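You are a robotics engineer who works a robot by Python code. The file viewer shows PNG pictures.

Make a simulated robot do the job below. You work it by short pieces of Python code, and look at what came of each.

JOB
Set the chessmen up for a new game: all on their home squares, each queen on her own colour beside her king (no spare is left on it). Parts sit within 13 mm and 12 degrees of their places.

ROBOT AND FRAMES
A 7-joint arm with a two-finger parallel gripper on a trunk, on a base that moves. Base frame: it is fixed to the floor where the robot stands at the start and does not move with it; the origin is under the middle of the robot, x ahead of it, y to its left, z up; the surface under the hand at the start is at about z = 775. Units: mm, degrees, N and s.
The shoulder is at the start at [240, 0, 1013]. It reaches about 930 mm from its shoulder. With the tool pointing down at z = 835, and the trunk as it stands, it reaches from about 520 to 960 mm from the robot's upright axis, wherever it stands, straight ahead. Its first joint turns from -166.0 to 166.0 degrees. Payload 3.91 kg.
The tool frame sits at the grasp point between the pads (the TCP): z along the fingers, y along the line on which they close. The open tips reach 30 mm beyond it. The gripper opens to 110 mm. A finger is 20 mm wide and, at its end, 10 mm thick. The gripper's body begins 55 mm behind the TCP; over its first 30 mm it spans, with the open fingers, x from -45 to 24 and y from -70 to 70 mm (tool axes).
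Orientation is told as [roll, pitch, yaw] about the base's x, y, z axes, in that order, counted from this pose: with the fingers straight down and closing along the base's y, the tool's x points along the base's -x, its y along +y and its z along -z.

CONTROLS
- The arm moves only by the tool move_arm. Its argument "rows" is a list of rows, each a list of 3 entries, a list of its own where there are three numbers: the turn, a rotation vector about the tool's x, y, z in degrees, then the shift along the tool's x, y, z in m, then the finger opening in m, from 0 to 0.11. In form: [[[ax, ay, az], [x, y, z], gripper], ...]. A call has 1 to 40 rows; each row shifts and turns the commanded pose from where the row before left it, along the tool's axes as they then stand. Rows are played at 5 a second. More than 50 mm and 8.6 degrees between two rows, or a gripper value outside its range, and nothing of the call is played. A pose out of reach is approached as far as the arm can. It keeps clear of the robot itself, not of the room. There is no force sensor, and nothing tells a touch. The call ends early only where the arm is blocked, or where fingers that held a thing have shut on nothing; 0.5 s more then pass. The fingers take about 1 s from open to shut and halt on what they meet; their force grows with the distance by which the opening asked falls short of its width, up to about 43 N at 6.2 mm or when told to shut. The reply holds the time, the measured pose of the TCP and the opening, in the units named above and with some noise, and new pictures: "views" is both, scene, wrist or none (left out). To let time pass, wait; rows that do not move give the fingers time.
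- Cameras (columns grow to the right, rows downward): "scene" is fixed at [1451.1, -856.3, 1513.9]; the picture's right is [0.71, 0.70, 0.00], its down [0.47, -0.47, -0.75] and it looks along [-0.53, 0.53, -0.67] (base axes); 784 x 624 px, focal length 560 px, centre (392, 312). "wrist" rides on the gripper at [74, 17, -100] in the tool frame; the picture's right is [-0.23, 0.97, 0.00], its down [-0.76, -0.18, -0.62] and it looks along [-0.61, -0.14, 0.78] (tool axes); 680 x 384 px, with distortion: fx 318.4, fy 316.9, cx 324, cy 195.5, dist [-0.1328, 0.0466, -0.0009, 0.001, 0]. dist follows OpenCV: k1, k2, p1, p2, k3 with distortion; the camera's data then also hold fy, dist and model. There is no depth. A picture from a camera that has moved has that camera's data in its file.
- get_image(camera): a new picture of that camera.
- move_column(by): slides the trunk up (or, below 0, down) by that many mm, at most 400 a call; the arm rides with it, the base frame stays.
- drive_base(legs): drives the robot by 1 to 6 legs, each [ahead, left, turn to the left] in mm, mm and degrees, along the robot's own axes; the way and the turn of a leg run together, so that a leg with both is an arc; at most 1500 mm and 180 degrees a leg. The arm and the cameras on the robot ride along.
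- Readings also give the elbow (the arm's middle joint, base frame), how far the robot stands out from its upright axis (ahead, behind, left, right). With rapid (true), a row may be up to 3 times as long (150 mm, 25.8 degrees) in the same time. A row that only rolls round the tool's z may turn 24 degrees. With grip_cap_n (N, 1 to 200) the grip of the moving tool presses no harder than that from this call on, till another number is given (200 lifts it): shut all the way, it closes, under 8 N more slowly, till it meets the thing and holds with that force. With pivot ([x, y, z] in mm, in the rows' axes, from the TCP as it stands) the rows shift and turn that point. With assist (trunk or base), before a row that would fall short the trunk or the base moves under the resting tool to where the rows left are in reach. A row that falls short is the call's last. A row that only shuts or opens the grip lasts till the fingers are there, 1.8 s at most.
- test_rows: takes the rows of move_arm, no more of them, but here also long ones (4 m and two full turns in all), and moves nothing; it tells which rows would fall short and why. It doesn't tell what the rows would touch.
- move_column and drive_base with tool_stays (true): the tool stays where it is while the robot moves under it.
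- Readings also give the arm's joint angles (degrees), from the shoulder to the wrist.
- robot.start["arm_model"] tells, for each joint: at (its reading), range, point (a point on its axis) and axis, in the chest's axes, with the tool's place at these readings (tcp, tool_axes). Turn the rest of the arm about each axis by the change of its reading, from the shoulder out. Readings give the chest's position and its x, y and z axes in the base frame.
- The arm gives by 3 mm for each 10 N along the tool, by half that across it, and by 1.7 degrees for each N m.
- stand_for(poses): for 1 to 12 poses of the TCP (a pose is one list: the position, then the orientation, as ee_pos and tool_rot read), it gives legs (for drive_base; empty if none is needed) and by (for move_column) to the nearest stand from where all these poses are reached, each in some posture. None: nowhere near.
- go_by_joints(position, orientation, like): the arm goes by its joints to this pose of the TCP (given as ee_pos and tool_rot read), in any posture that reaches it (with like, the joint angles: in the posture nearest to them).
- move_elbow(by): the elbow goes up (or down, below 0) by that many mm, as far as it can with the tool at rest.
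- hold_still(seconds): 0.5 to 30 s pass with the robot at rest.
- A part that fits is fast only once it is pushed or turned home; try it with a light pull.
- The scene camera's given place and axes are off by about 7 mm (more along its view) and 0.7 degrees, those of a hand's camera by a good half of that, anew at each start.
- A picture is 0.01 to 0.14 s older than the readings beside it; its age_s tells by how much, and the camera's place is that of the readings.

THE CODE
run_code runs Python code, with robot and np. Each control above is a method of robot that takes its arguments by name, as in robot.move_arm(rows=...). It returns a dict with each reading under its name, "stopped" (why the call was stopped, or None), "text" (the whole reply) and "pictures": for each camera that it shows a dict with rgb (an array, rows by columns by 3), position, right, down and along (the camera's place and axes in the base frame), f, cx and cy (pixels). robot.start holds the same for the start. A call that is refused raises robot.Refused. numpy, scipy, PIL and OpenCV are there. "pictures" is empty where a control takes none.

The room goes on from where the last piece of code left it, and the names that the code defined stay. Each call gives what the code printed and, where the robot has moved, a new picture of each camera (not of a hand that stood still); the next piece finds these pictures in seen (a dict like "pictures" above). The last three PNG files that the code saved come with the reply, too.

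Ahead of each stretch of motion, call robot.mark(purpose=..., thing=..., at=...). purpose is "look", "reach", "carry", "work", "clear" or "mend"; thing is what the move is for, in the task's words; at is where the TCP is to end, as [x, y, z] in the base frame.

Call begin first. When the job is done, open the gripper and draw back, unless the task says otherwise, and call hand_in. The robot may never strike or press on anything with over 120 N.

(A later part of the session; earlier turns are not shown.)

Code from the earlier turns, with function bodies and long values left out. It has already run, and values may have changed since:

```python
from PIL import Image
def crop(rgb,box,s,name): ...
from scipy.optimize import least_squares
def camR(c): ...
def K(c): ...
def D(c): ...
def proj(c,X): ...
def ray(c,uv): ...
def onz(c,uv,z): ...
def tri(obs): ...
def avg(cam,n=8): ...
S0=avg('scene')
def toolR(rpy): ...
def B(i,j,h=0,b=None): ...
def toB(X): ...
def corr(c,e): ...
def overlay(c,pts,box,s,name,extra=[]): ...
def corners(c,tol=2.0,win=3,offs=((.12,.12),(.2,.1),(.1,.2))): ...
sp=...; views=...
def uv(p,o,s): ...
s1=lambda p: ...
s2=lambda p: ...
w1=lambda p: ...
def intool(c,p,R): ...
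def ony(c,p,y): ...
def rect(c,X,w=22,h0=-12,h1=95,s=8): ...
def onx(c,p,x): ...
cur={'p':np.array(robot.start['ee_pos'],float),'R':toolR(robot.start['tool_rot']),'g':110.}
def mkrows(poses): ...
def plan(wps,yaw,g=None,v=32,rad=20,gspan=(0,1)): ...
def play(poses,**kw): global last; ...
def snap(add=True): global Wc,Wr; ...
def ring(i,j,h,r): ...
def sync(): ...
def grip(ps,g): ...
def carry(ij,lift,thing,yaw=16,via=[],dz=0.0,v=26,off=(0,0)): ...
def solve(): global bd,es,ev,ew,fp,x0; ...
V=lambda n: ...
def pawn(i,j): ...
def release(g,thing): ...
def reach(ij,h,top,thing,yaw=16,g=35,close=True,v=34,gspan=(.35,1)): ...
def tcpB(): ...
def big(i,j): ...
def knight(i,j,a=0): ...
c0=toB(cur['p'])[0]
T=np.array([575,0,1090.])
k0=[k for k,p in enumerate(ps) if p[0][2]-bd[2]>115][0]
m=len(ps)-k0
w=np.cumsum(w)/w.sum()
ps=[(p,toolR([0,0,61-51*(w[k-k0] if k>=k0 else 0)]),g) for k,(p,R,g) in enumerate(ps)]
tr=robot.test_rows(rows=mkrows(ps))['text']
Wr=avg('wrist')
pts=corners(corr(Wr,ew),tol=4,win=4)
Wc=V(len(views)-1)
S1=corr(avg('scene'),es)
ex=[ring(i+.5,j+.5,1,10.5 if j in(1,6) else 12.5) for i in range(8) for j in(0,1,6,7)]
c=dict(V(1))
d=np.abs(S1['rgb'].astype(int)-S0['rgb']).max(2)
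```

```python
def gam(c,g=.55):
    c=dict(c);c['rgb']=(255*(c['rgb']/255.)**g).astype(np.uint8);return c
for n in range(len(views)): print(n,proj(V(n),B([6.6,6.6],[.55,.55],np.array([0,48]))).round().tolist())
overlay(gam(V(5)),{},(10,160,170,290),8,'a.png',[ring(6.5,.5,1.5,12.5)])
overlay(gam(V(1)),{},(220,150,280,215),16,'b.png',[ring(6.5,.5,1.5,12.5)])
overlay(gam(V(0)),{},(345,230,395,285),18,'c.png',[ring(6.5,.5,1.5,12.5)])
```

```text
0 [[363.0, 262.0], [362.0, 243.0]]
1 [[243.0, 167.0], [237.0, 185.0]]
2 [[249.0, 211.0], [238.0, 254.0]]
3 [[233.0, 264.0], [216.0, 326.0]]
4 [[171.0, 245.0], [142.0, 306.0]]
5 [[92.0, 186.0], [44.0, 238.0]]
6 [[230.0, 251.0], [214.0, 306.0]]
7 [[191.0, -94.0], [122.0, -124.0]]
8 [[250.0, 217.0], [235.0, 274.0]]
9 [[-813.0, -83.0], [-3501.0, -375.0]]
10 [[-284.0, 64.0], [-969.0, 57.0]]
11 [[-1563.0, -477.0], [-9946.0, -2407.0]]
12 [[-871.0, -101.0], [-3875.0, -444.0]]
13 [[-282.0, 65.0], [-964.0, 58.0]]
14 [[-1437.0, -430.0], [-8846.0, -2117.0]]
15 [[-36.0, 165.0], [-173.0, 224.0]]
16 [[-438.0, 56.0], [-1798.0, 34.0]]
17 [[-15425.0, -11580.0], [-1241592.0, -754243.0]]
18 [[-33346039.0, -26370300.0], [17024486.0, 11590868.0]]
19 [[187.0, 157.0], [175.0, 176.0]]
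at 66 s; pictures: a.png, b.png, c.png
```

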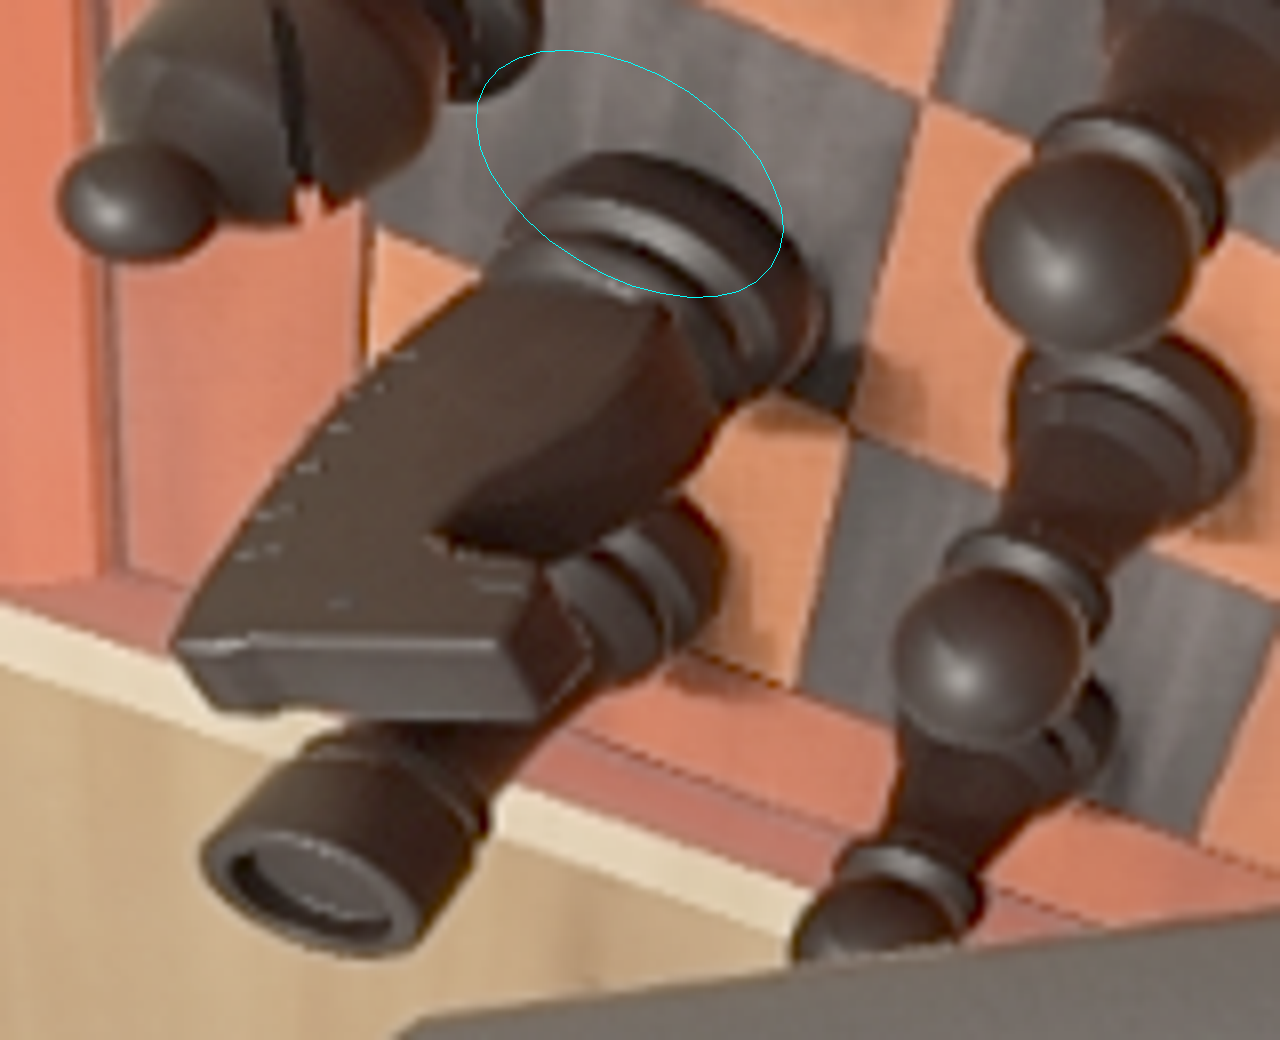

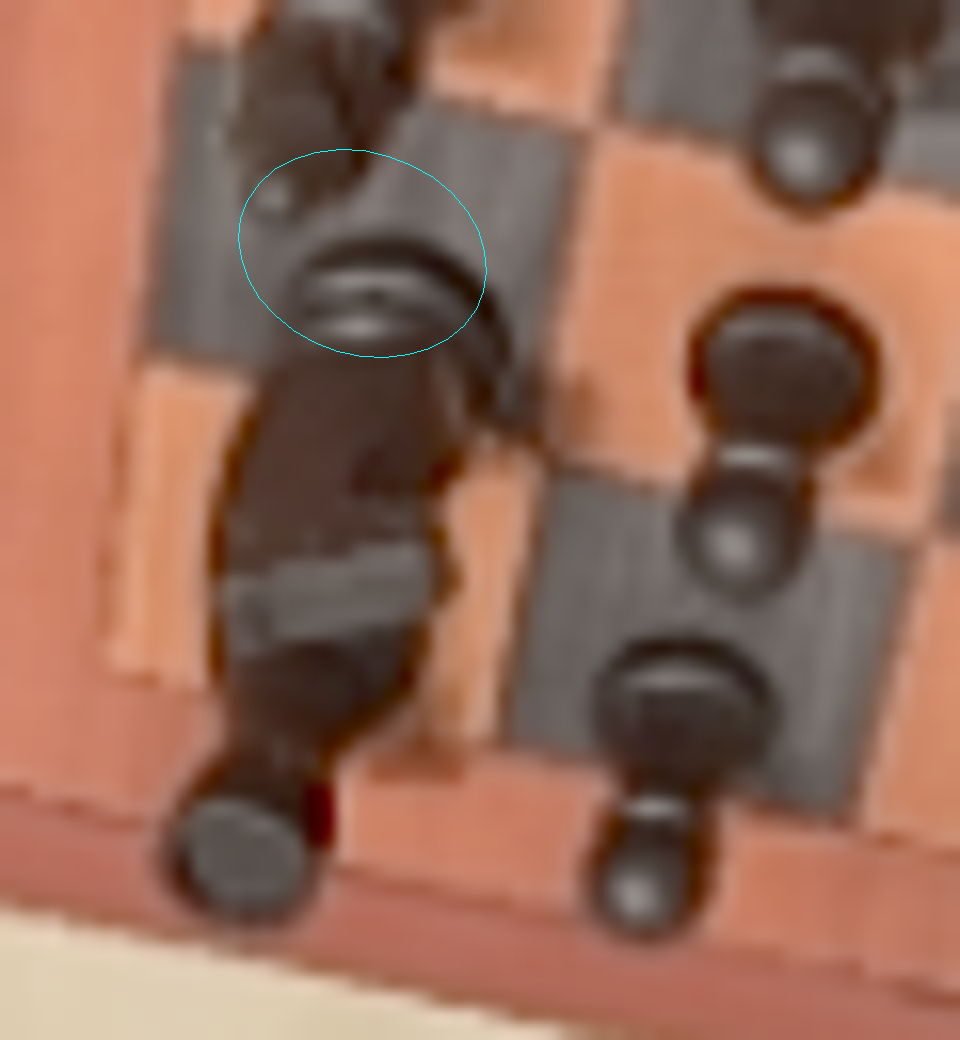

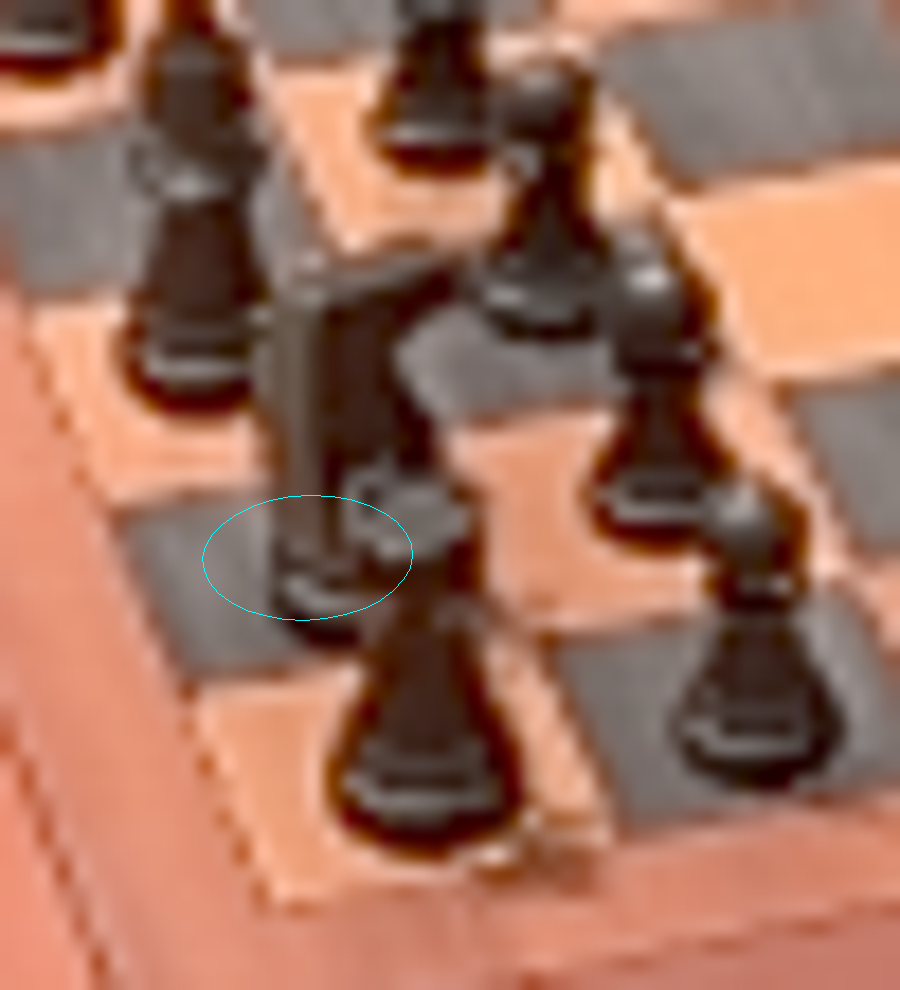

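```python
a=lambda p:uv(p,[10,160],8); b=lambda p:uv(p,[220,150],16); cs=lambda p:uv(p,[345,230],18)
E=toB(onz(V(5),a([(550,175),(585,156),(625,150),(670,158),(720,182),(770,220),(800,255)]),bd[2]+.5))[:,:2]
for r in(12.3,12.8):
    o=least_squares(lambda x:np.linalg.norm(E-x,axis=1)*41-r,[6.7,.6]);print(r,o.x,(o.x-[6.5,.5])*41,np.linalg.norm(o.x-[6.5,.5])*41,o.fun.round(1))
A,ra=tri([(V(5),a((250,637))),(V(1),b((268,568)))]);C,rc=tri([(V(5),a((500,645))),(V(1),b((420,540)))])
print(toB(A),toB(C),ra,rc)
for h1,h2 in((47.5,45.5),(47,46.5)):
    p=toB(onz(V(5),a((250,637)),bd[2]+h1))[0];q=toB(onz(V(5),a((500,645)),bd[2]+h2))[0];print(p,q,np.degrees(np.arctan2(-(q-p)[0],(q-p)[1])))
for n,o in[('rook',[(V(5),a((312,888))),(V(1),b((243,855))),(V(0),cs((412,510)))]),('a7',[(V(1),b((645,880))),(V(0),cs((750,535)))]),('b7',[(V(5),a((990,655))),(V(1),b((745,535))),(V(0),cs((660,305)))])]:
    X,r=tri(o);print(n,toB(X).round(2),r)
overlay(gam(V(7),.9),{},(540,90,680,280),6,'a.png',[ring(6.5,7.5,1.5,12.5)]+knight(6.47,7.5)[1:])
overlay(gam(V(19),.9),{},(335,200,385,255),16,'b.png',[ring(6.5,7.5,1.5,12.5)]+knight(6.47,7.5)[1:])
overlay(gam(V(19)),{},(190,0,250,45),16,'c.png',knight(1.5,.5,180))
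```

```text
12.3 [6.73070237 0.60663045] [9.45879697 4.37184831] 10.420263807068931 [-0.2 -0.2  0.2  0.3  0.  -0.1 -0.1]
12.8 [6.74531839 0.60856029] [10.05805391  4.45097174] 10.998890753400854 [-0.4 -0.2  0.2  0.4  0.1 -0.2 -0.3]
[[ 6.57784899  0.53431044 49.58060922]] [[ 6.48951104  0.86417879 45.50479746]] [array([-0.1, -0.1]), array([0., 0.])] [array([-0.8, -0.8]), array([0.3, 0.3])]
[ 6.66492746  0.50268985 47.5       ] [ 6.50221692  0.8749334  45.5       ] 23.610512029628136
[ 6.68549942  0.49485781 47.        ] [ 6.46327036  0.8869779  46.5       ] 29.54184279308911
rook [[ 7.66  0.54 41.44]] [array([ 1.2, -1. ]), array([-0.2,  0.4]), array([-0.1, -0.1])]
a7 [[ 7.69  1.5  29.89]] [array([0., 0.]), array([-0.,  0.])]
b7 [[ 6.55  1.56 30.07]] [array([-0. ,  0.1]), array([ 0., -0.]), array([-0.,  0.])]
at 66 s; pictures: a.png, b.png, c.png
```

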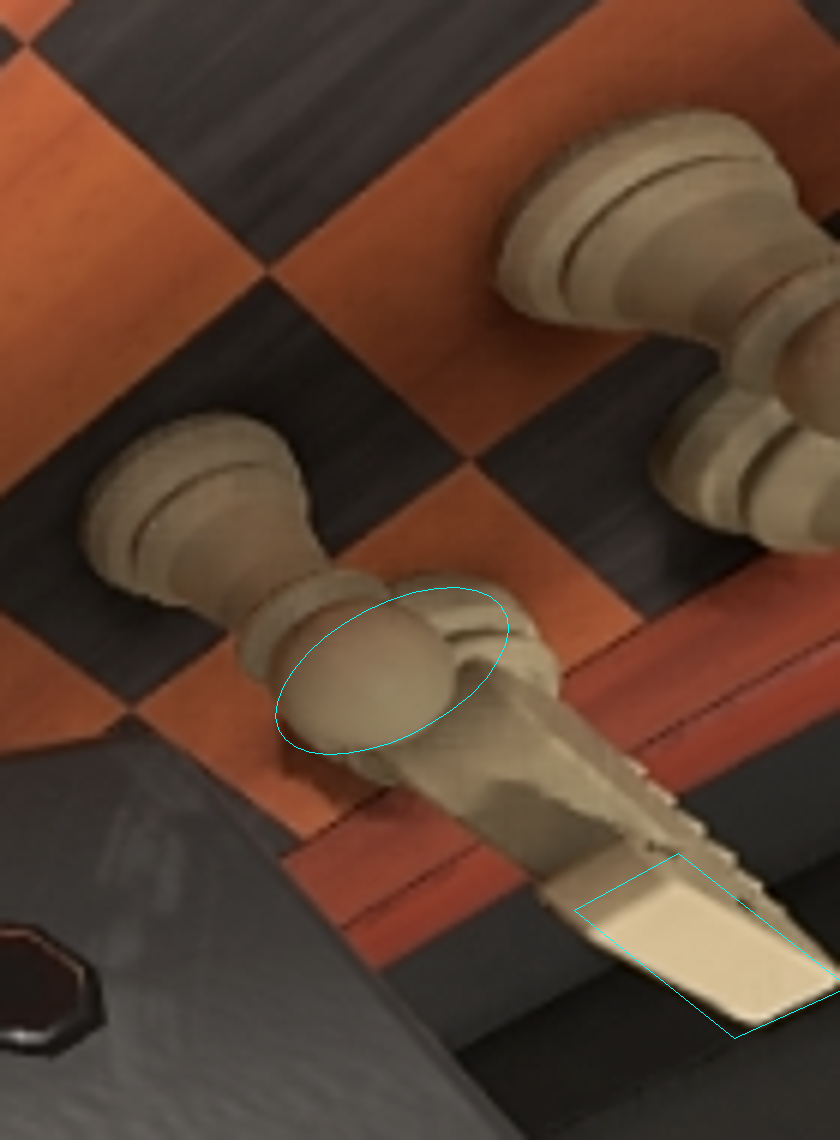

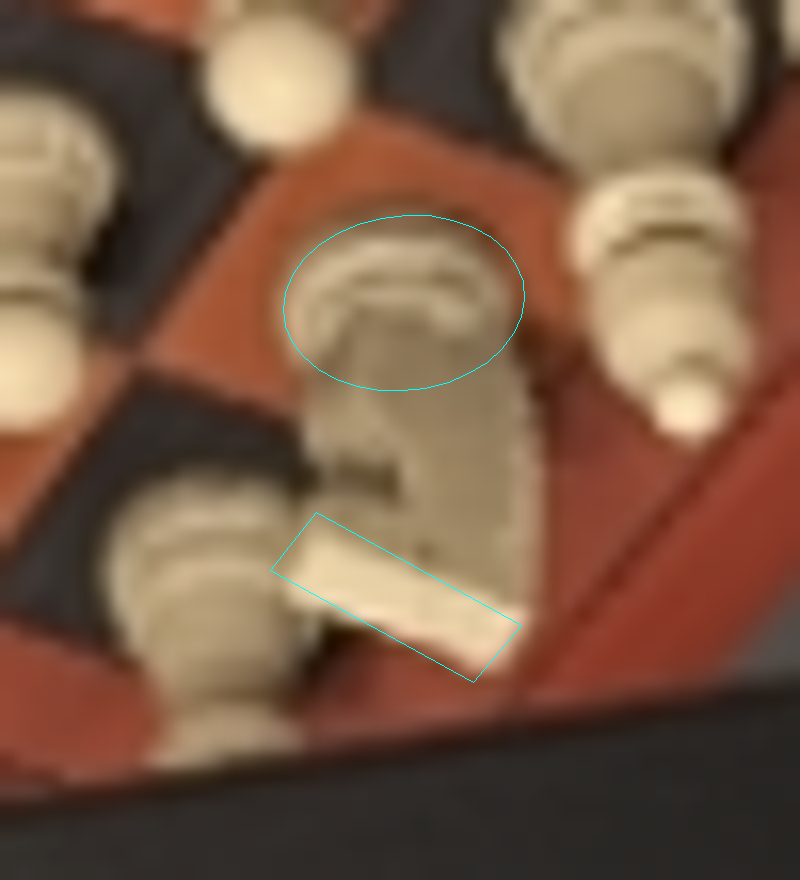

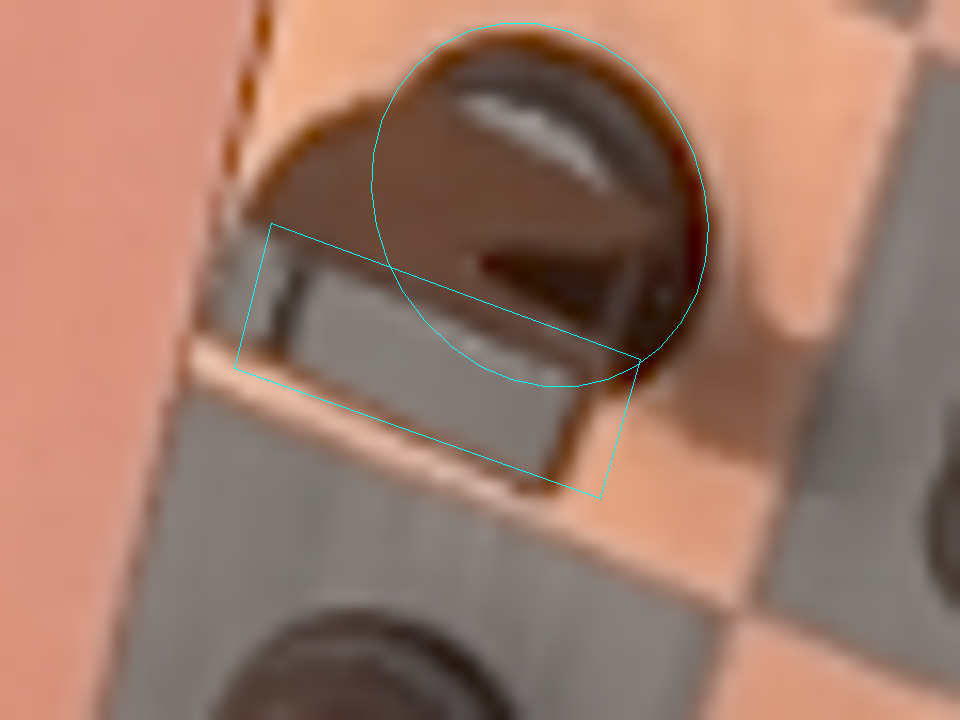

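```python
for (p,q,h) in[((500,645),(537,717),46),((175,645),(222,708),49)]:
    P2=toB(onz(V(5),a([p,q]),bd[2]+h));d=P2[1]-P2[0];print(np.degrees(np.arctan2(d[1],d[0])),np.linalg.norm(d)*41,P2.mean(0))
for h in(44,45,46,47):
    m=toB(onz(V(5),a([(500,645),(537,717)]),bd[2]+h)).mean(0);m2=toB(onz(V(1),b([(420,540),(432,612)]),bd[2]+h)).mean(0)
    print(h,[(np.degrees(np.arctan2(-(x[0]-6.73),x[1]-.607)).round(1),(np.hypot(x[0]-6.73,x[1]-.607)*41).round(1)) for x in(m,m2)])
ps=plan([B(6.72,.62,112)],83,g=24,v=40)
print(len(ps),robot.test_rows(rows=mkrows(ps+[(B(6.72,.62,56),ps[-1][1],24),(B(6.5,.5,56),toolR([0,0,61]),24)]))['text'],last['joint angles'])
```

```text
22.780805622496793 7.574531847557359 [ 6.56791028  0.91672284 46.        ]
27.033059115526648 6.489269214422394 [ 6.7743388   0.44497597 49.        ]
44 [(np.float64(16.1), np.float64(12.2)), (np.float64(24.1), np.float64(12.0))]
45 [(np.float64(22.3), np.float64(13.2)), (np.float64(27.3), np.float64(12.5))]
46 [(np.float64(27.6), np.float64(14.3)), (np.float64(30.3), np.float64(12.9))]
47 [(np.float64(32.1), np.float64(15.6)), (np.float64(33.1), np.float64(13.5))]
14 every row is in reach [-67.5, 112.9, 55.8, 117.1, 52.9, 106.3, 108.1]
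at 66 s; pictures: scene, wrist
```

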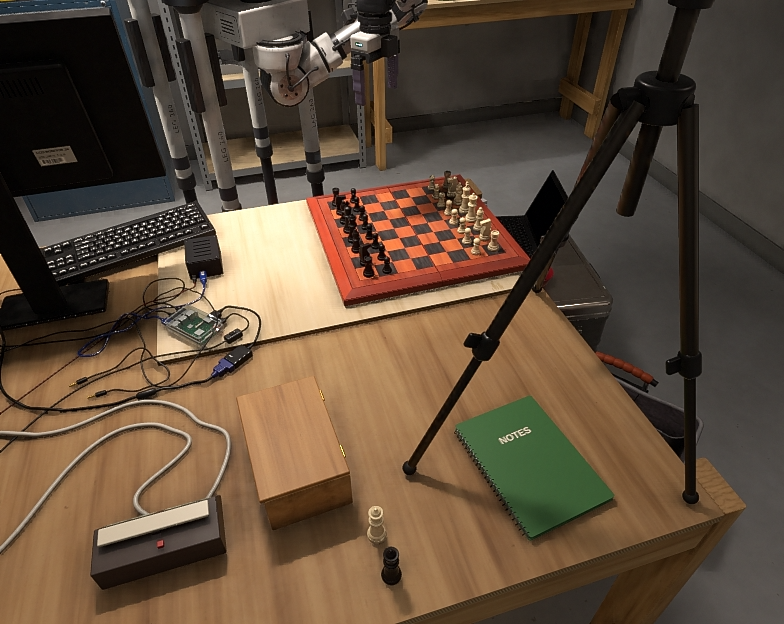

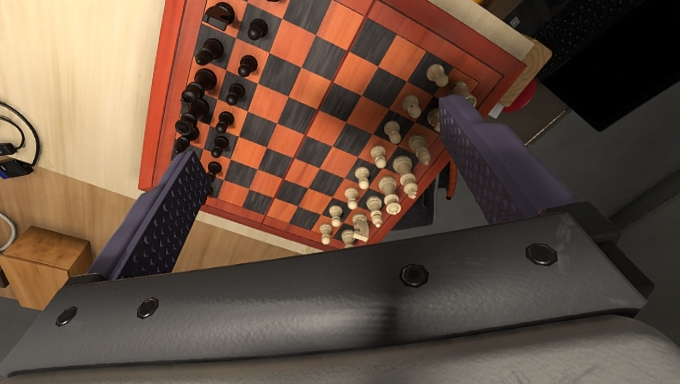

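```python
robot.mark(purpose='reach',thing='black knight askew on b8',at=B(6.73,.6,56).tolist())
play(plan([B(6.73,.6,150),B(6.73,.6,98)],85,g=24,v=40,rad=30))
pts=snap();print(tcpB())
overlay(gam(Wc),pts,(190,10,450,260),4.5,'w.png',knight(6.73,.607,204)+[ring(7.66,.54,43,9)])
```

```text
t 69.5 pos [738.3, -204.2, 896.3] err [-1.   0.3  0.2] rot [0.4, 0.0, 84.9] gap 63.8 stopped None
5 corners; mean miss [ 0.28 -0.75]
board [708.81 -28.24 798.29 -28.98  41.01] rms 0.64
ev [ 0.04 -0.41  0.09 -0.01 -0.06  0.02]
[ 6.726  0.611 96.431]
at 70 s; pictures: scene, wrist, w.png
```

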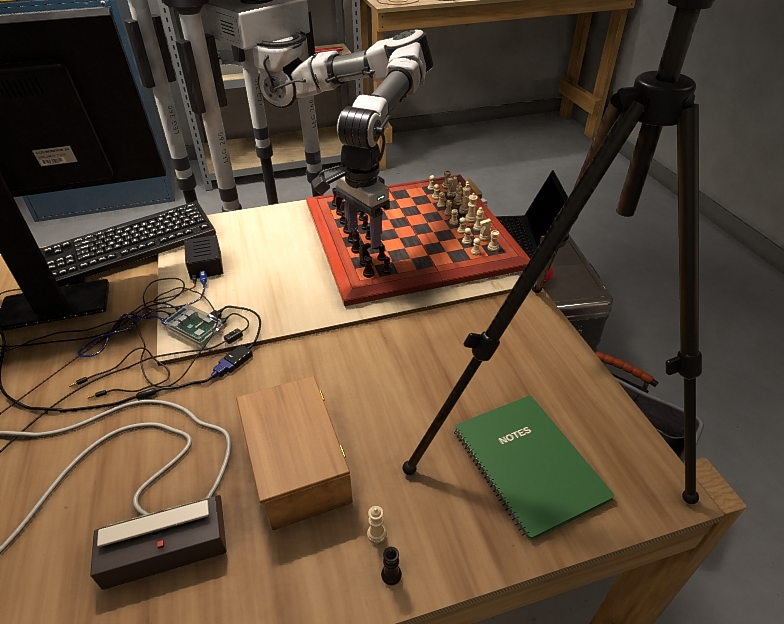

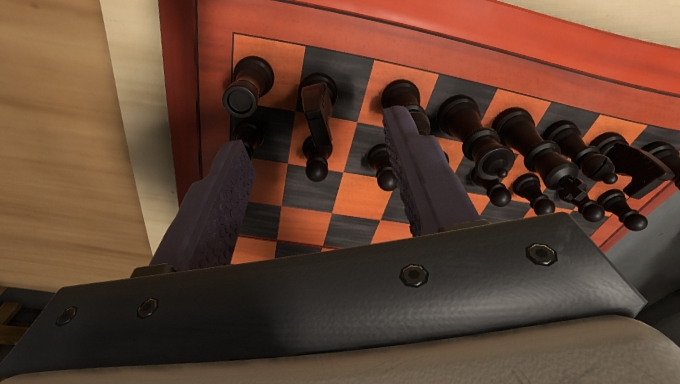

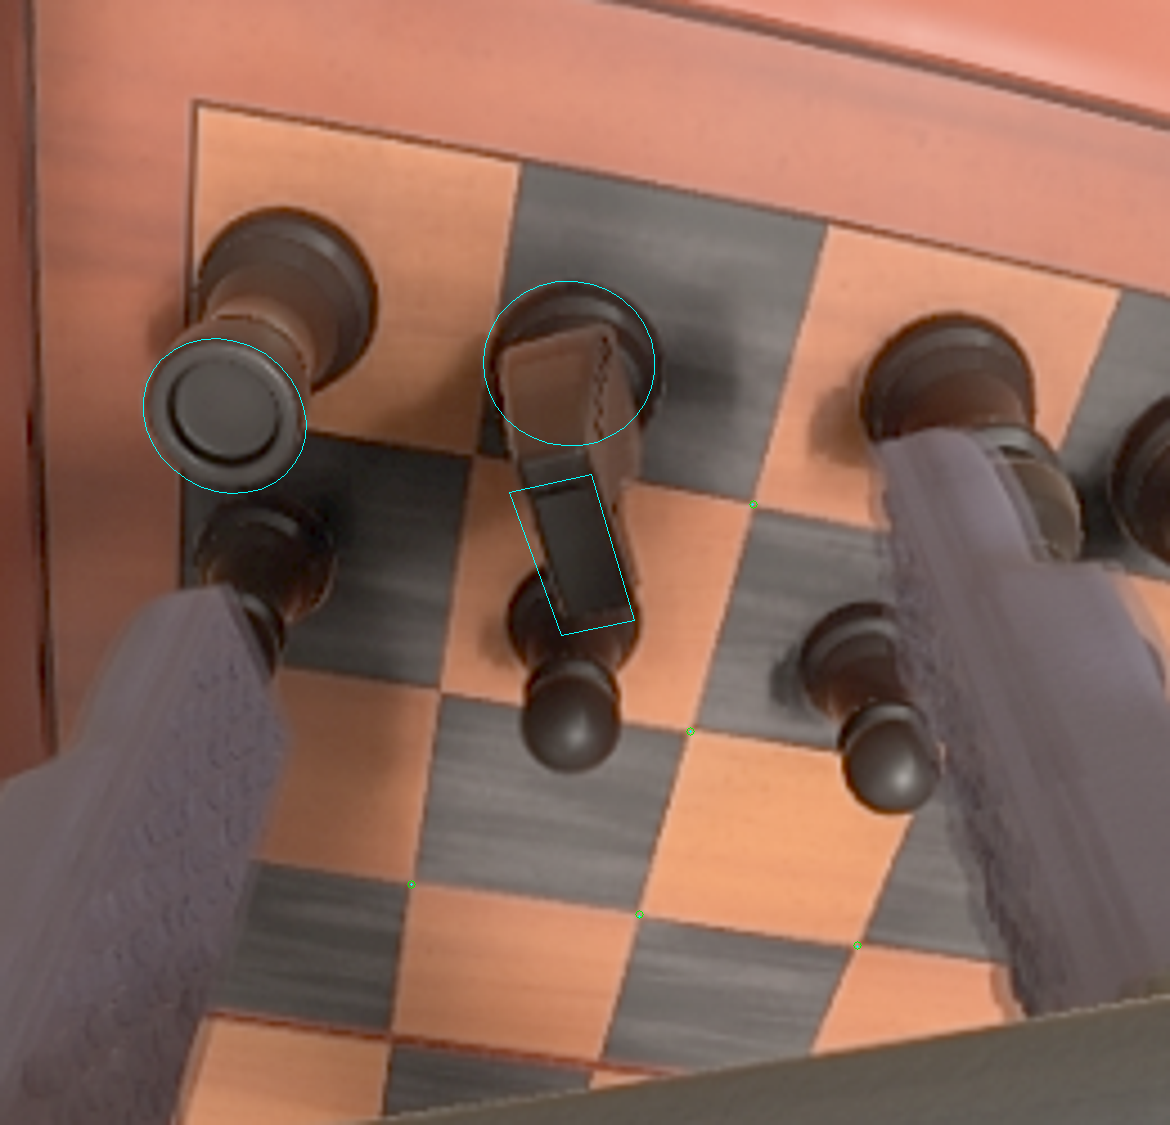

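```python
import time
print(last['text'])
i1=robot.get_image(camera='wrist')['pictures']['wrist'];time.sleep(2.5)
i2=robot.get_image(camera='wrist')['pictures']['wrist']
Image.fromarray(np.vstack([last['pictures']['wrist']['rgb'] if 'wrist' in last['pictures'] else Wr['rgb'],i1['rgb'],i2['rgb']])).save('w.png')
```

```text
time: 69.5
ee_pos: [738.3, -204.2, 896.3]
tool_rot: [0.4, 0.0, 84.9]
finger_gap: 63.8
joint angles: [-24.9, 107.2, 93.4, 93.0, 72.8, 86.1, 28.1]
elbow: [568.7, 112.3, 1114.3]
joints allow a turn about the tool's z of: [140.0, -200.0]
trunk travel left (down, up): [-528.0, 155.0]
robot x, y, heading: [2.3, 2.8, -0.1]
stands out: [797.0, 340.0, 340.0, 340.0]
chest position: [140.0, -0.6, 1011.3]
chest axes: [[1.0, 0.0, 0.0], [0.0, 1.0, 0.0], [0.0, 0.0, 1.0]]
at 72 s; pictures: w.png
```

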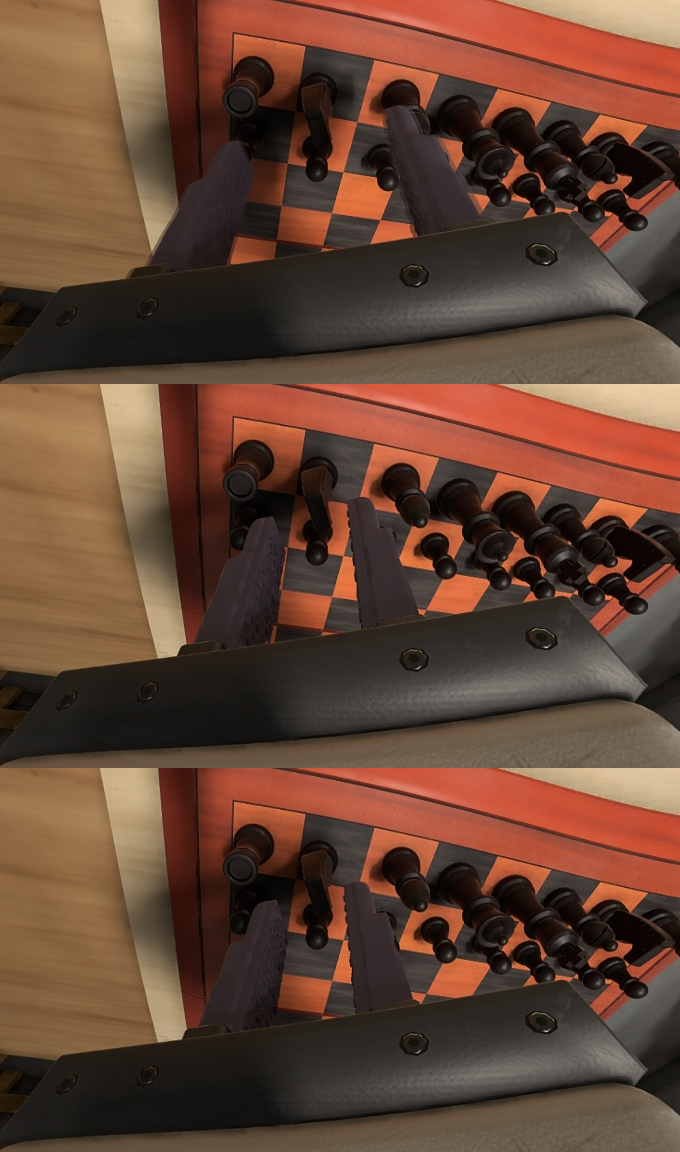

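```python
play(grip(plan([B(6.708,.59,57)],85,v=11),0))
pts=snap();print(tcpB())
overlay(gam(Wc),pts,(190,10,450,260),4.5,'w.png',knight(6.70,.60,204)+[ring(7.66,.54,43,9)])
```

```text
t 74.9 pos [738.0, -204.9, 856.1] err [-0.2 -0.5  0.8] rot [0.2, -0.2, 84.8] gap 11.2 stopped None
0 corners; mean miss None
[ 6.688  0.607 57.082]
at 75 s; pictures: scene, wrist, w.png
```

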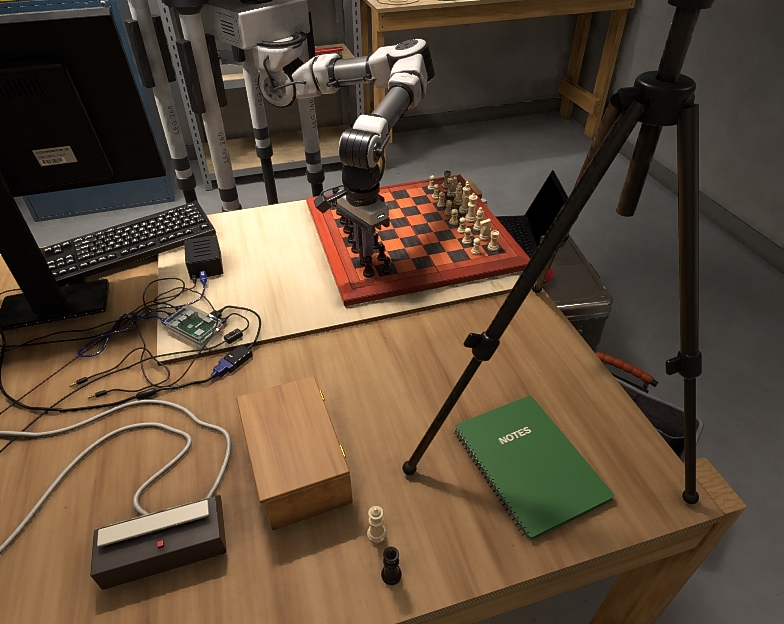

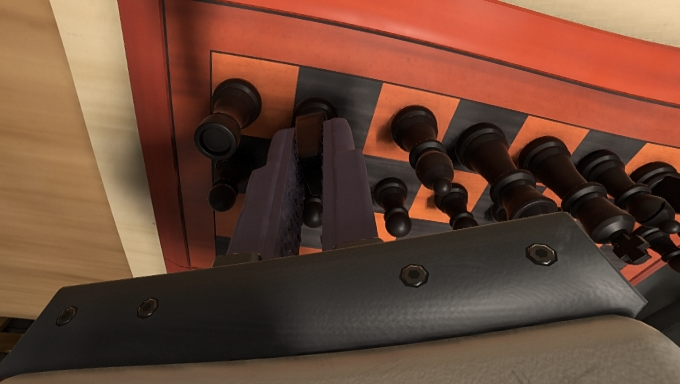

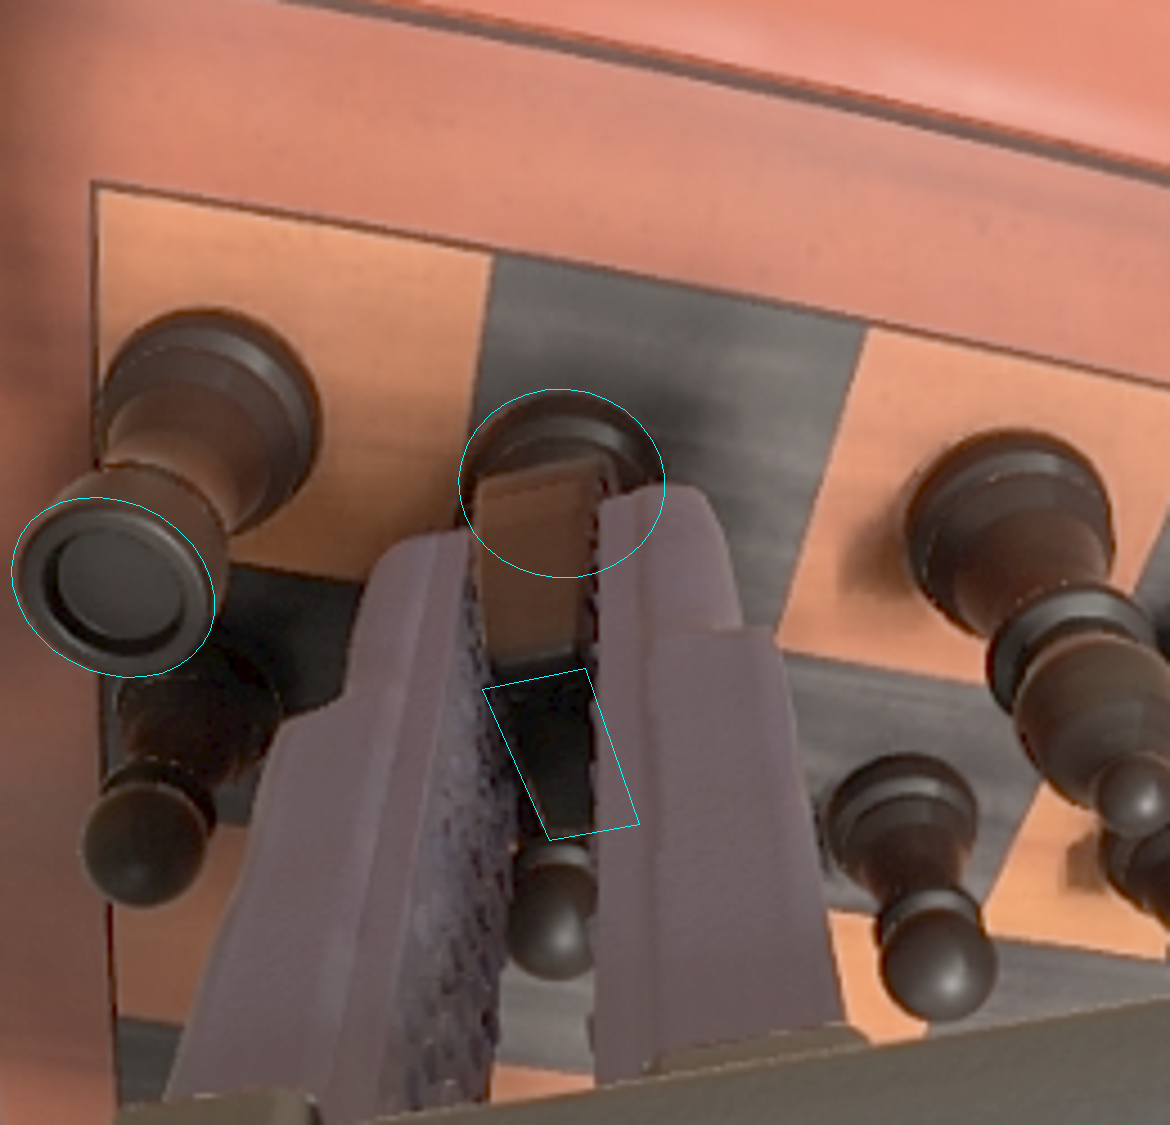

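```python
carry((6.52,.49),9,'black knight to the middle of b8, facing White',yaw=61.5,v=6)
pts=snap();print(tcpB())
overlay(gam(Wc),pts,(190,10,450,260),4.5,'w.png',knight(6.5,.5,180)+[ring(7.66,.54,43,9)])
```

```text
t 76.5 pos [727.9, -203.0, 855.9] err [-1.6  1.2  0.6] rot [0.2, 0.0, 61.2] gap 11.2 stopped None
2 corners; mean miss [-2.62  1.31]
[ 6.479  0.479 56.892]
at 77 s; pictures: scene, wrist, w.png
```

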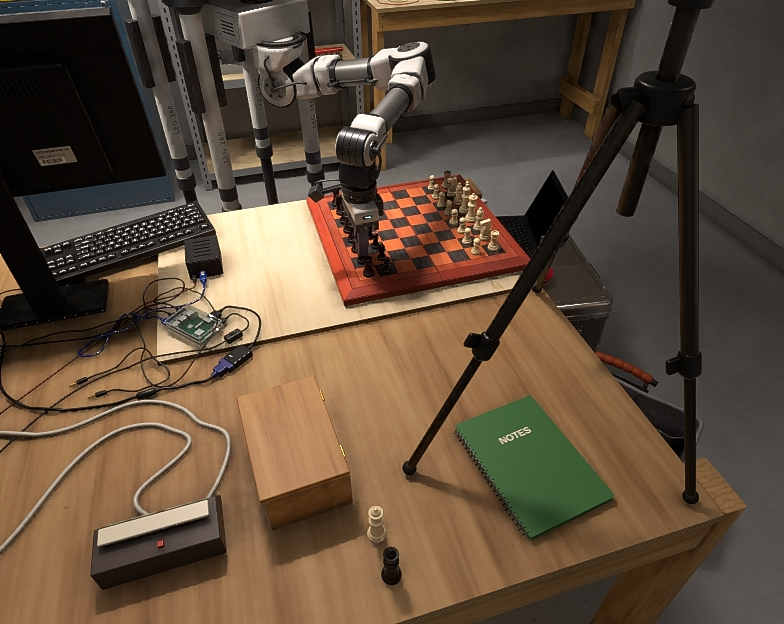

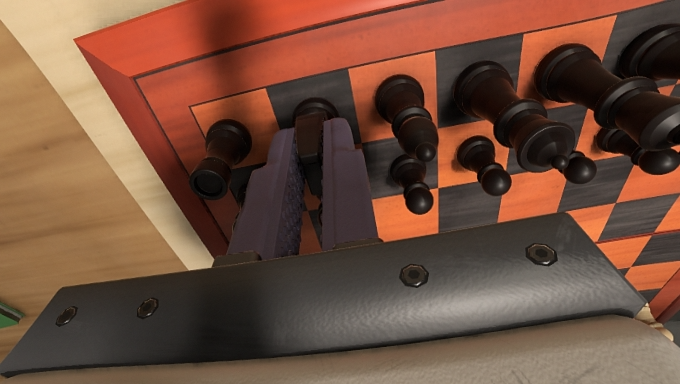

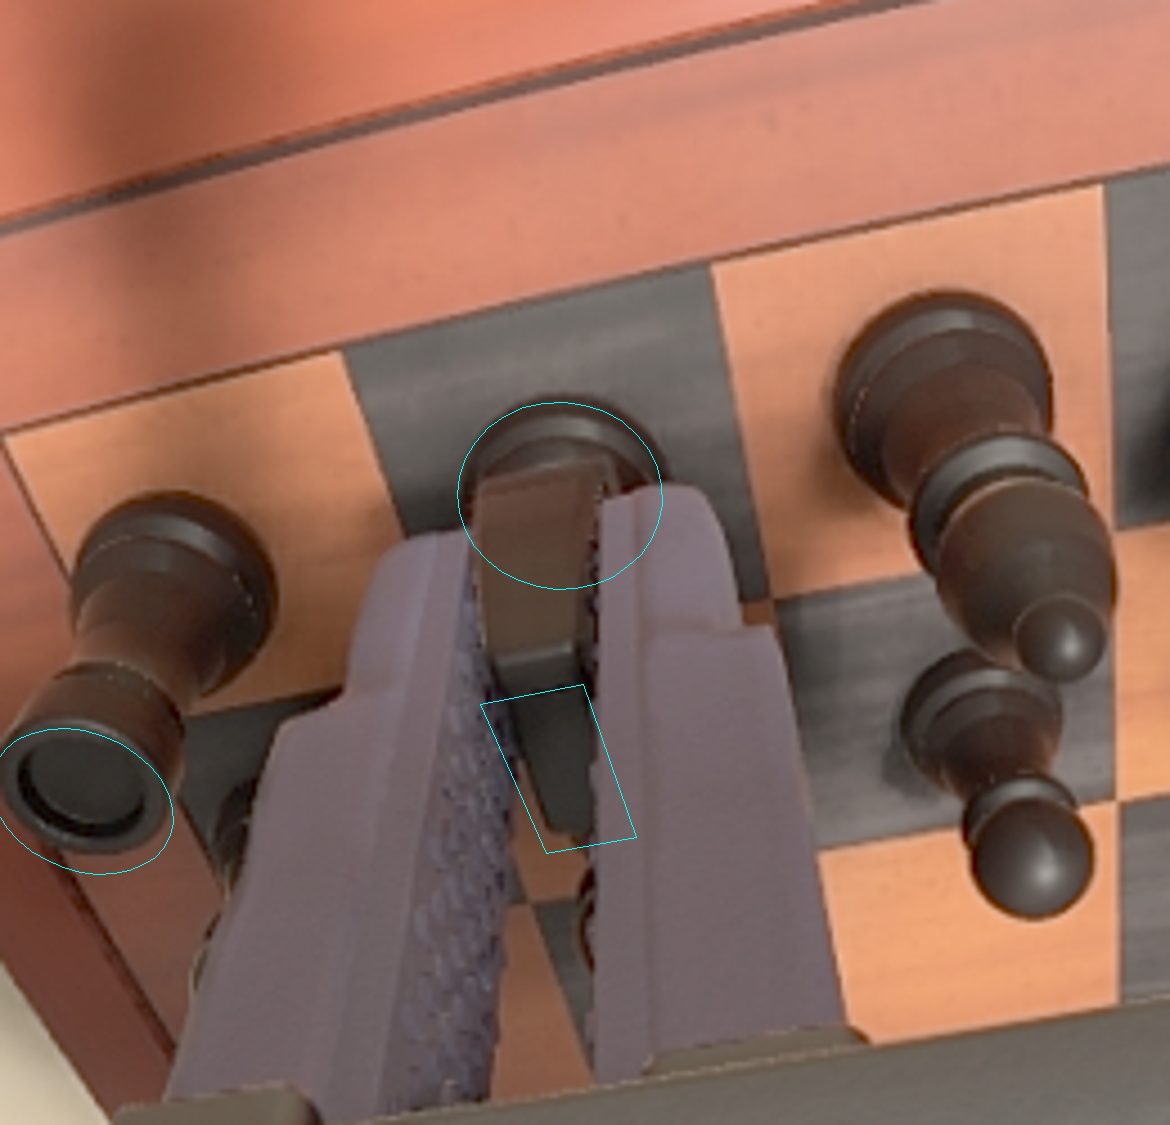

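```python
T=np.array([640,-170,1080.])
cur['g']=24
ps=plan([np.r_[cur['p'][:2],bd[2]+160],T],61.5,g=110,v=36,rad=40,gspan=(.5,1))
tr=robot.test_rows(rows=mkrows(ps))['text'];print(tr);assert 'every row' in tr
release(24,'black knight on b8')
robot.mark(purpose='clear',thing='chessboard',at=T.tolist())
play(ps)
Wr=avg('wrist');pts=corners(corr(Wr,ew),tol=4,win=4);views.append(('w',Wr,pts));solve();Wc=V(len(views)-1)
S1=corr(avg('scene'),es)
overlay(gam(S1,.75),{},(295,155,545,315),6,'s.png',ex);overlay(gam(Wc,.75),{},(150,0,530,260),4,'w.png',ex)
```

```text
every row is in reach
t 77.3 pos [727.9, -202.9, 855.9] err [-1.6  1.3  0.6] rot [0.2, 0.0, 61.2] gap 24.3 stopped None
t 79.9 pos [638.2, -168.9, 1079.6] err [-1.8  1.1 -0.4] rot [-0.2, -0.1, 61.2] gap 110.0 stopped None
board [708.77 -28.23 798.31 -28.99  41.  ] rms 0.64
at 80 s; pictures: scene, wrist, s.png, w.png
```

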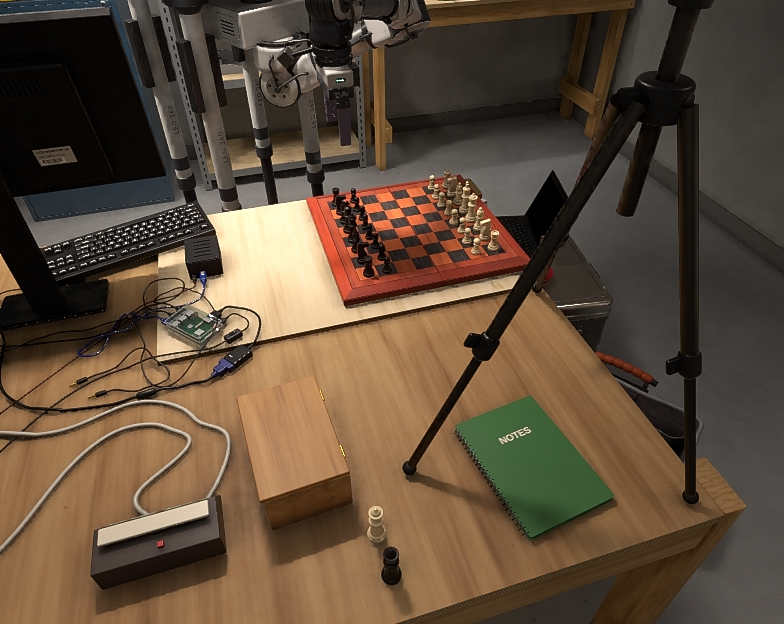

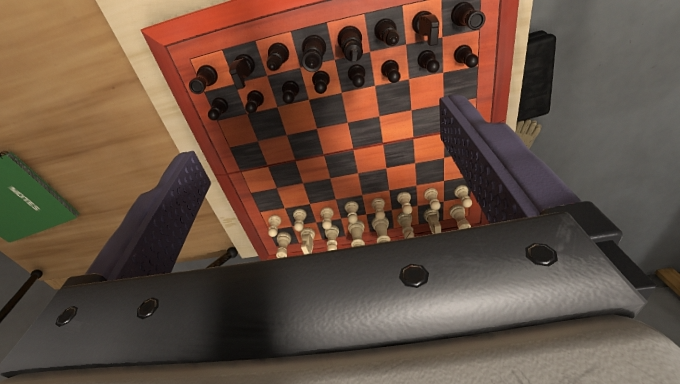

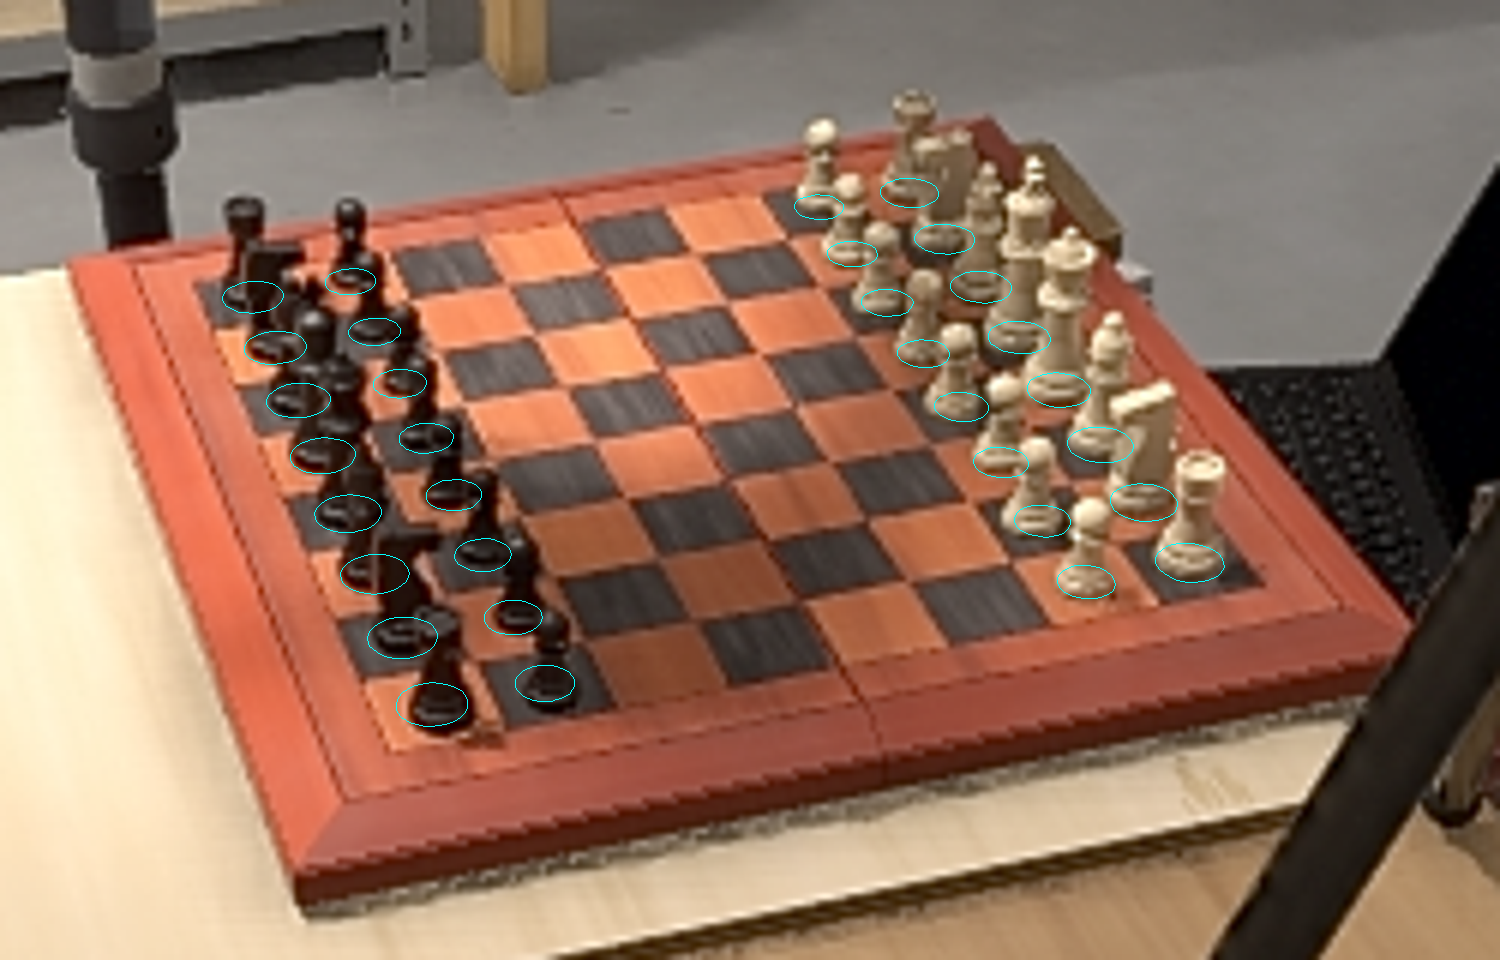

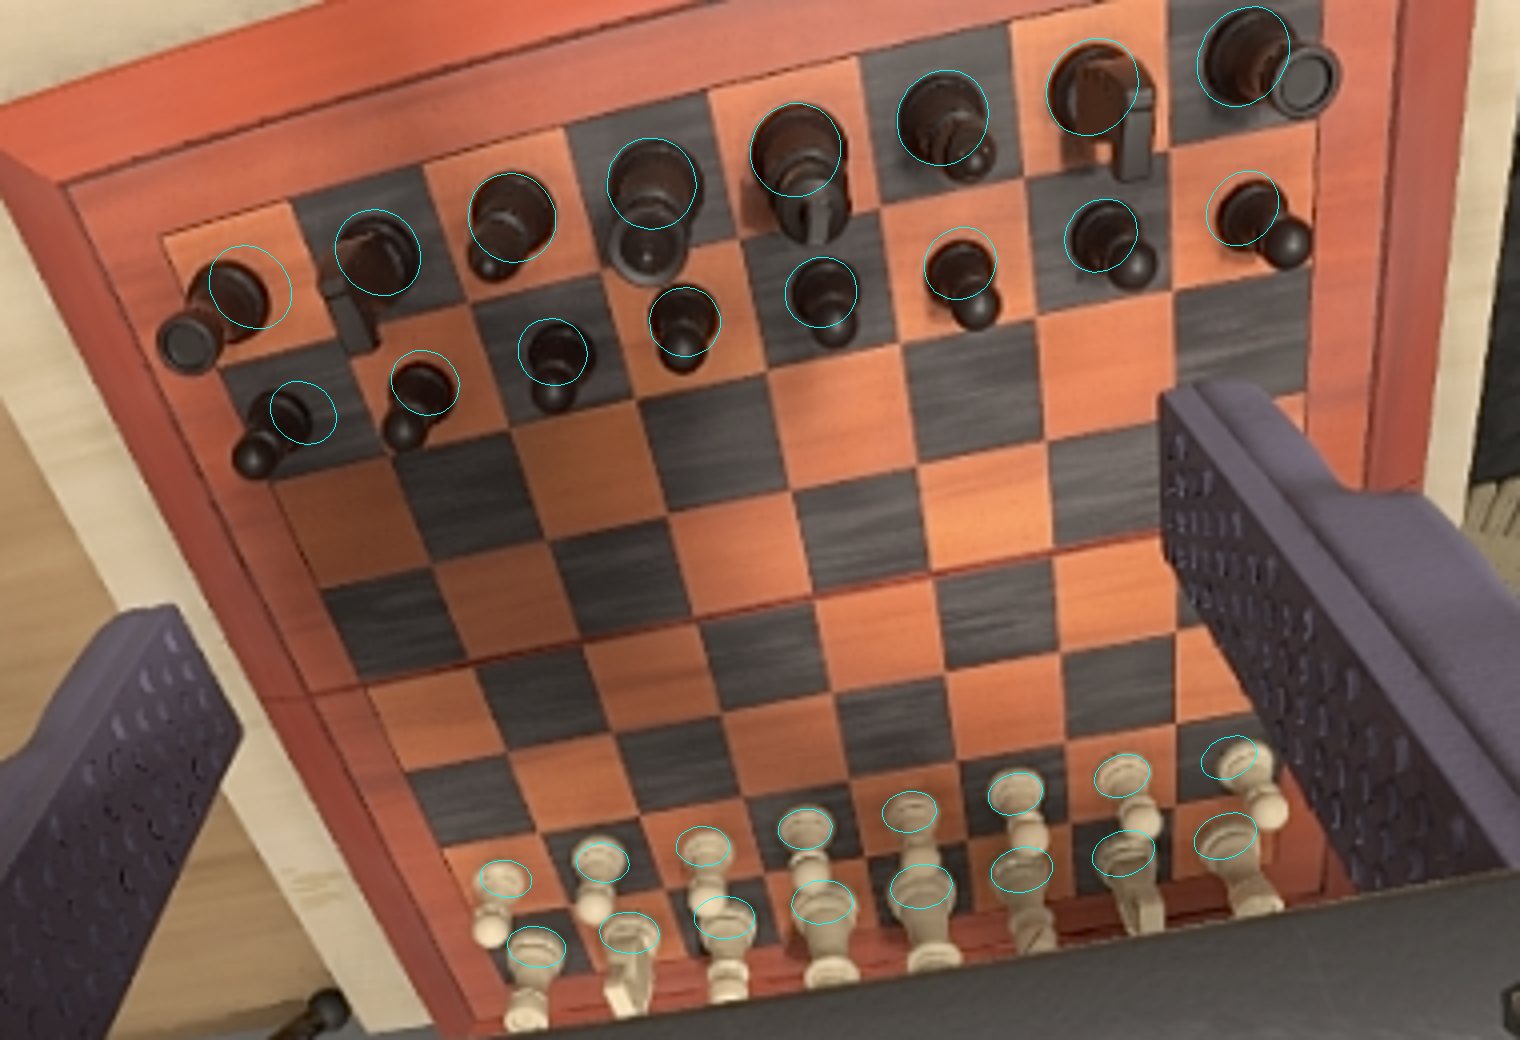

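Request:
hand_in()

```text
Handed in.
```

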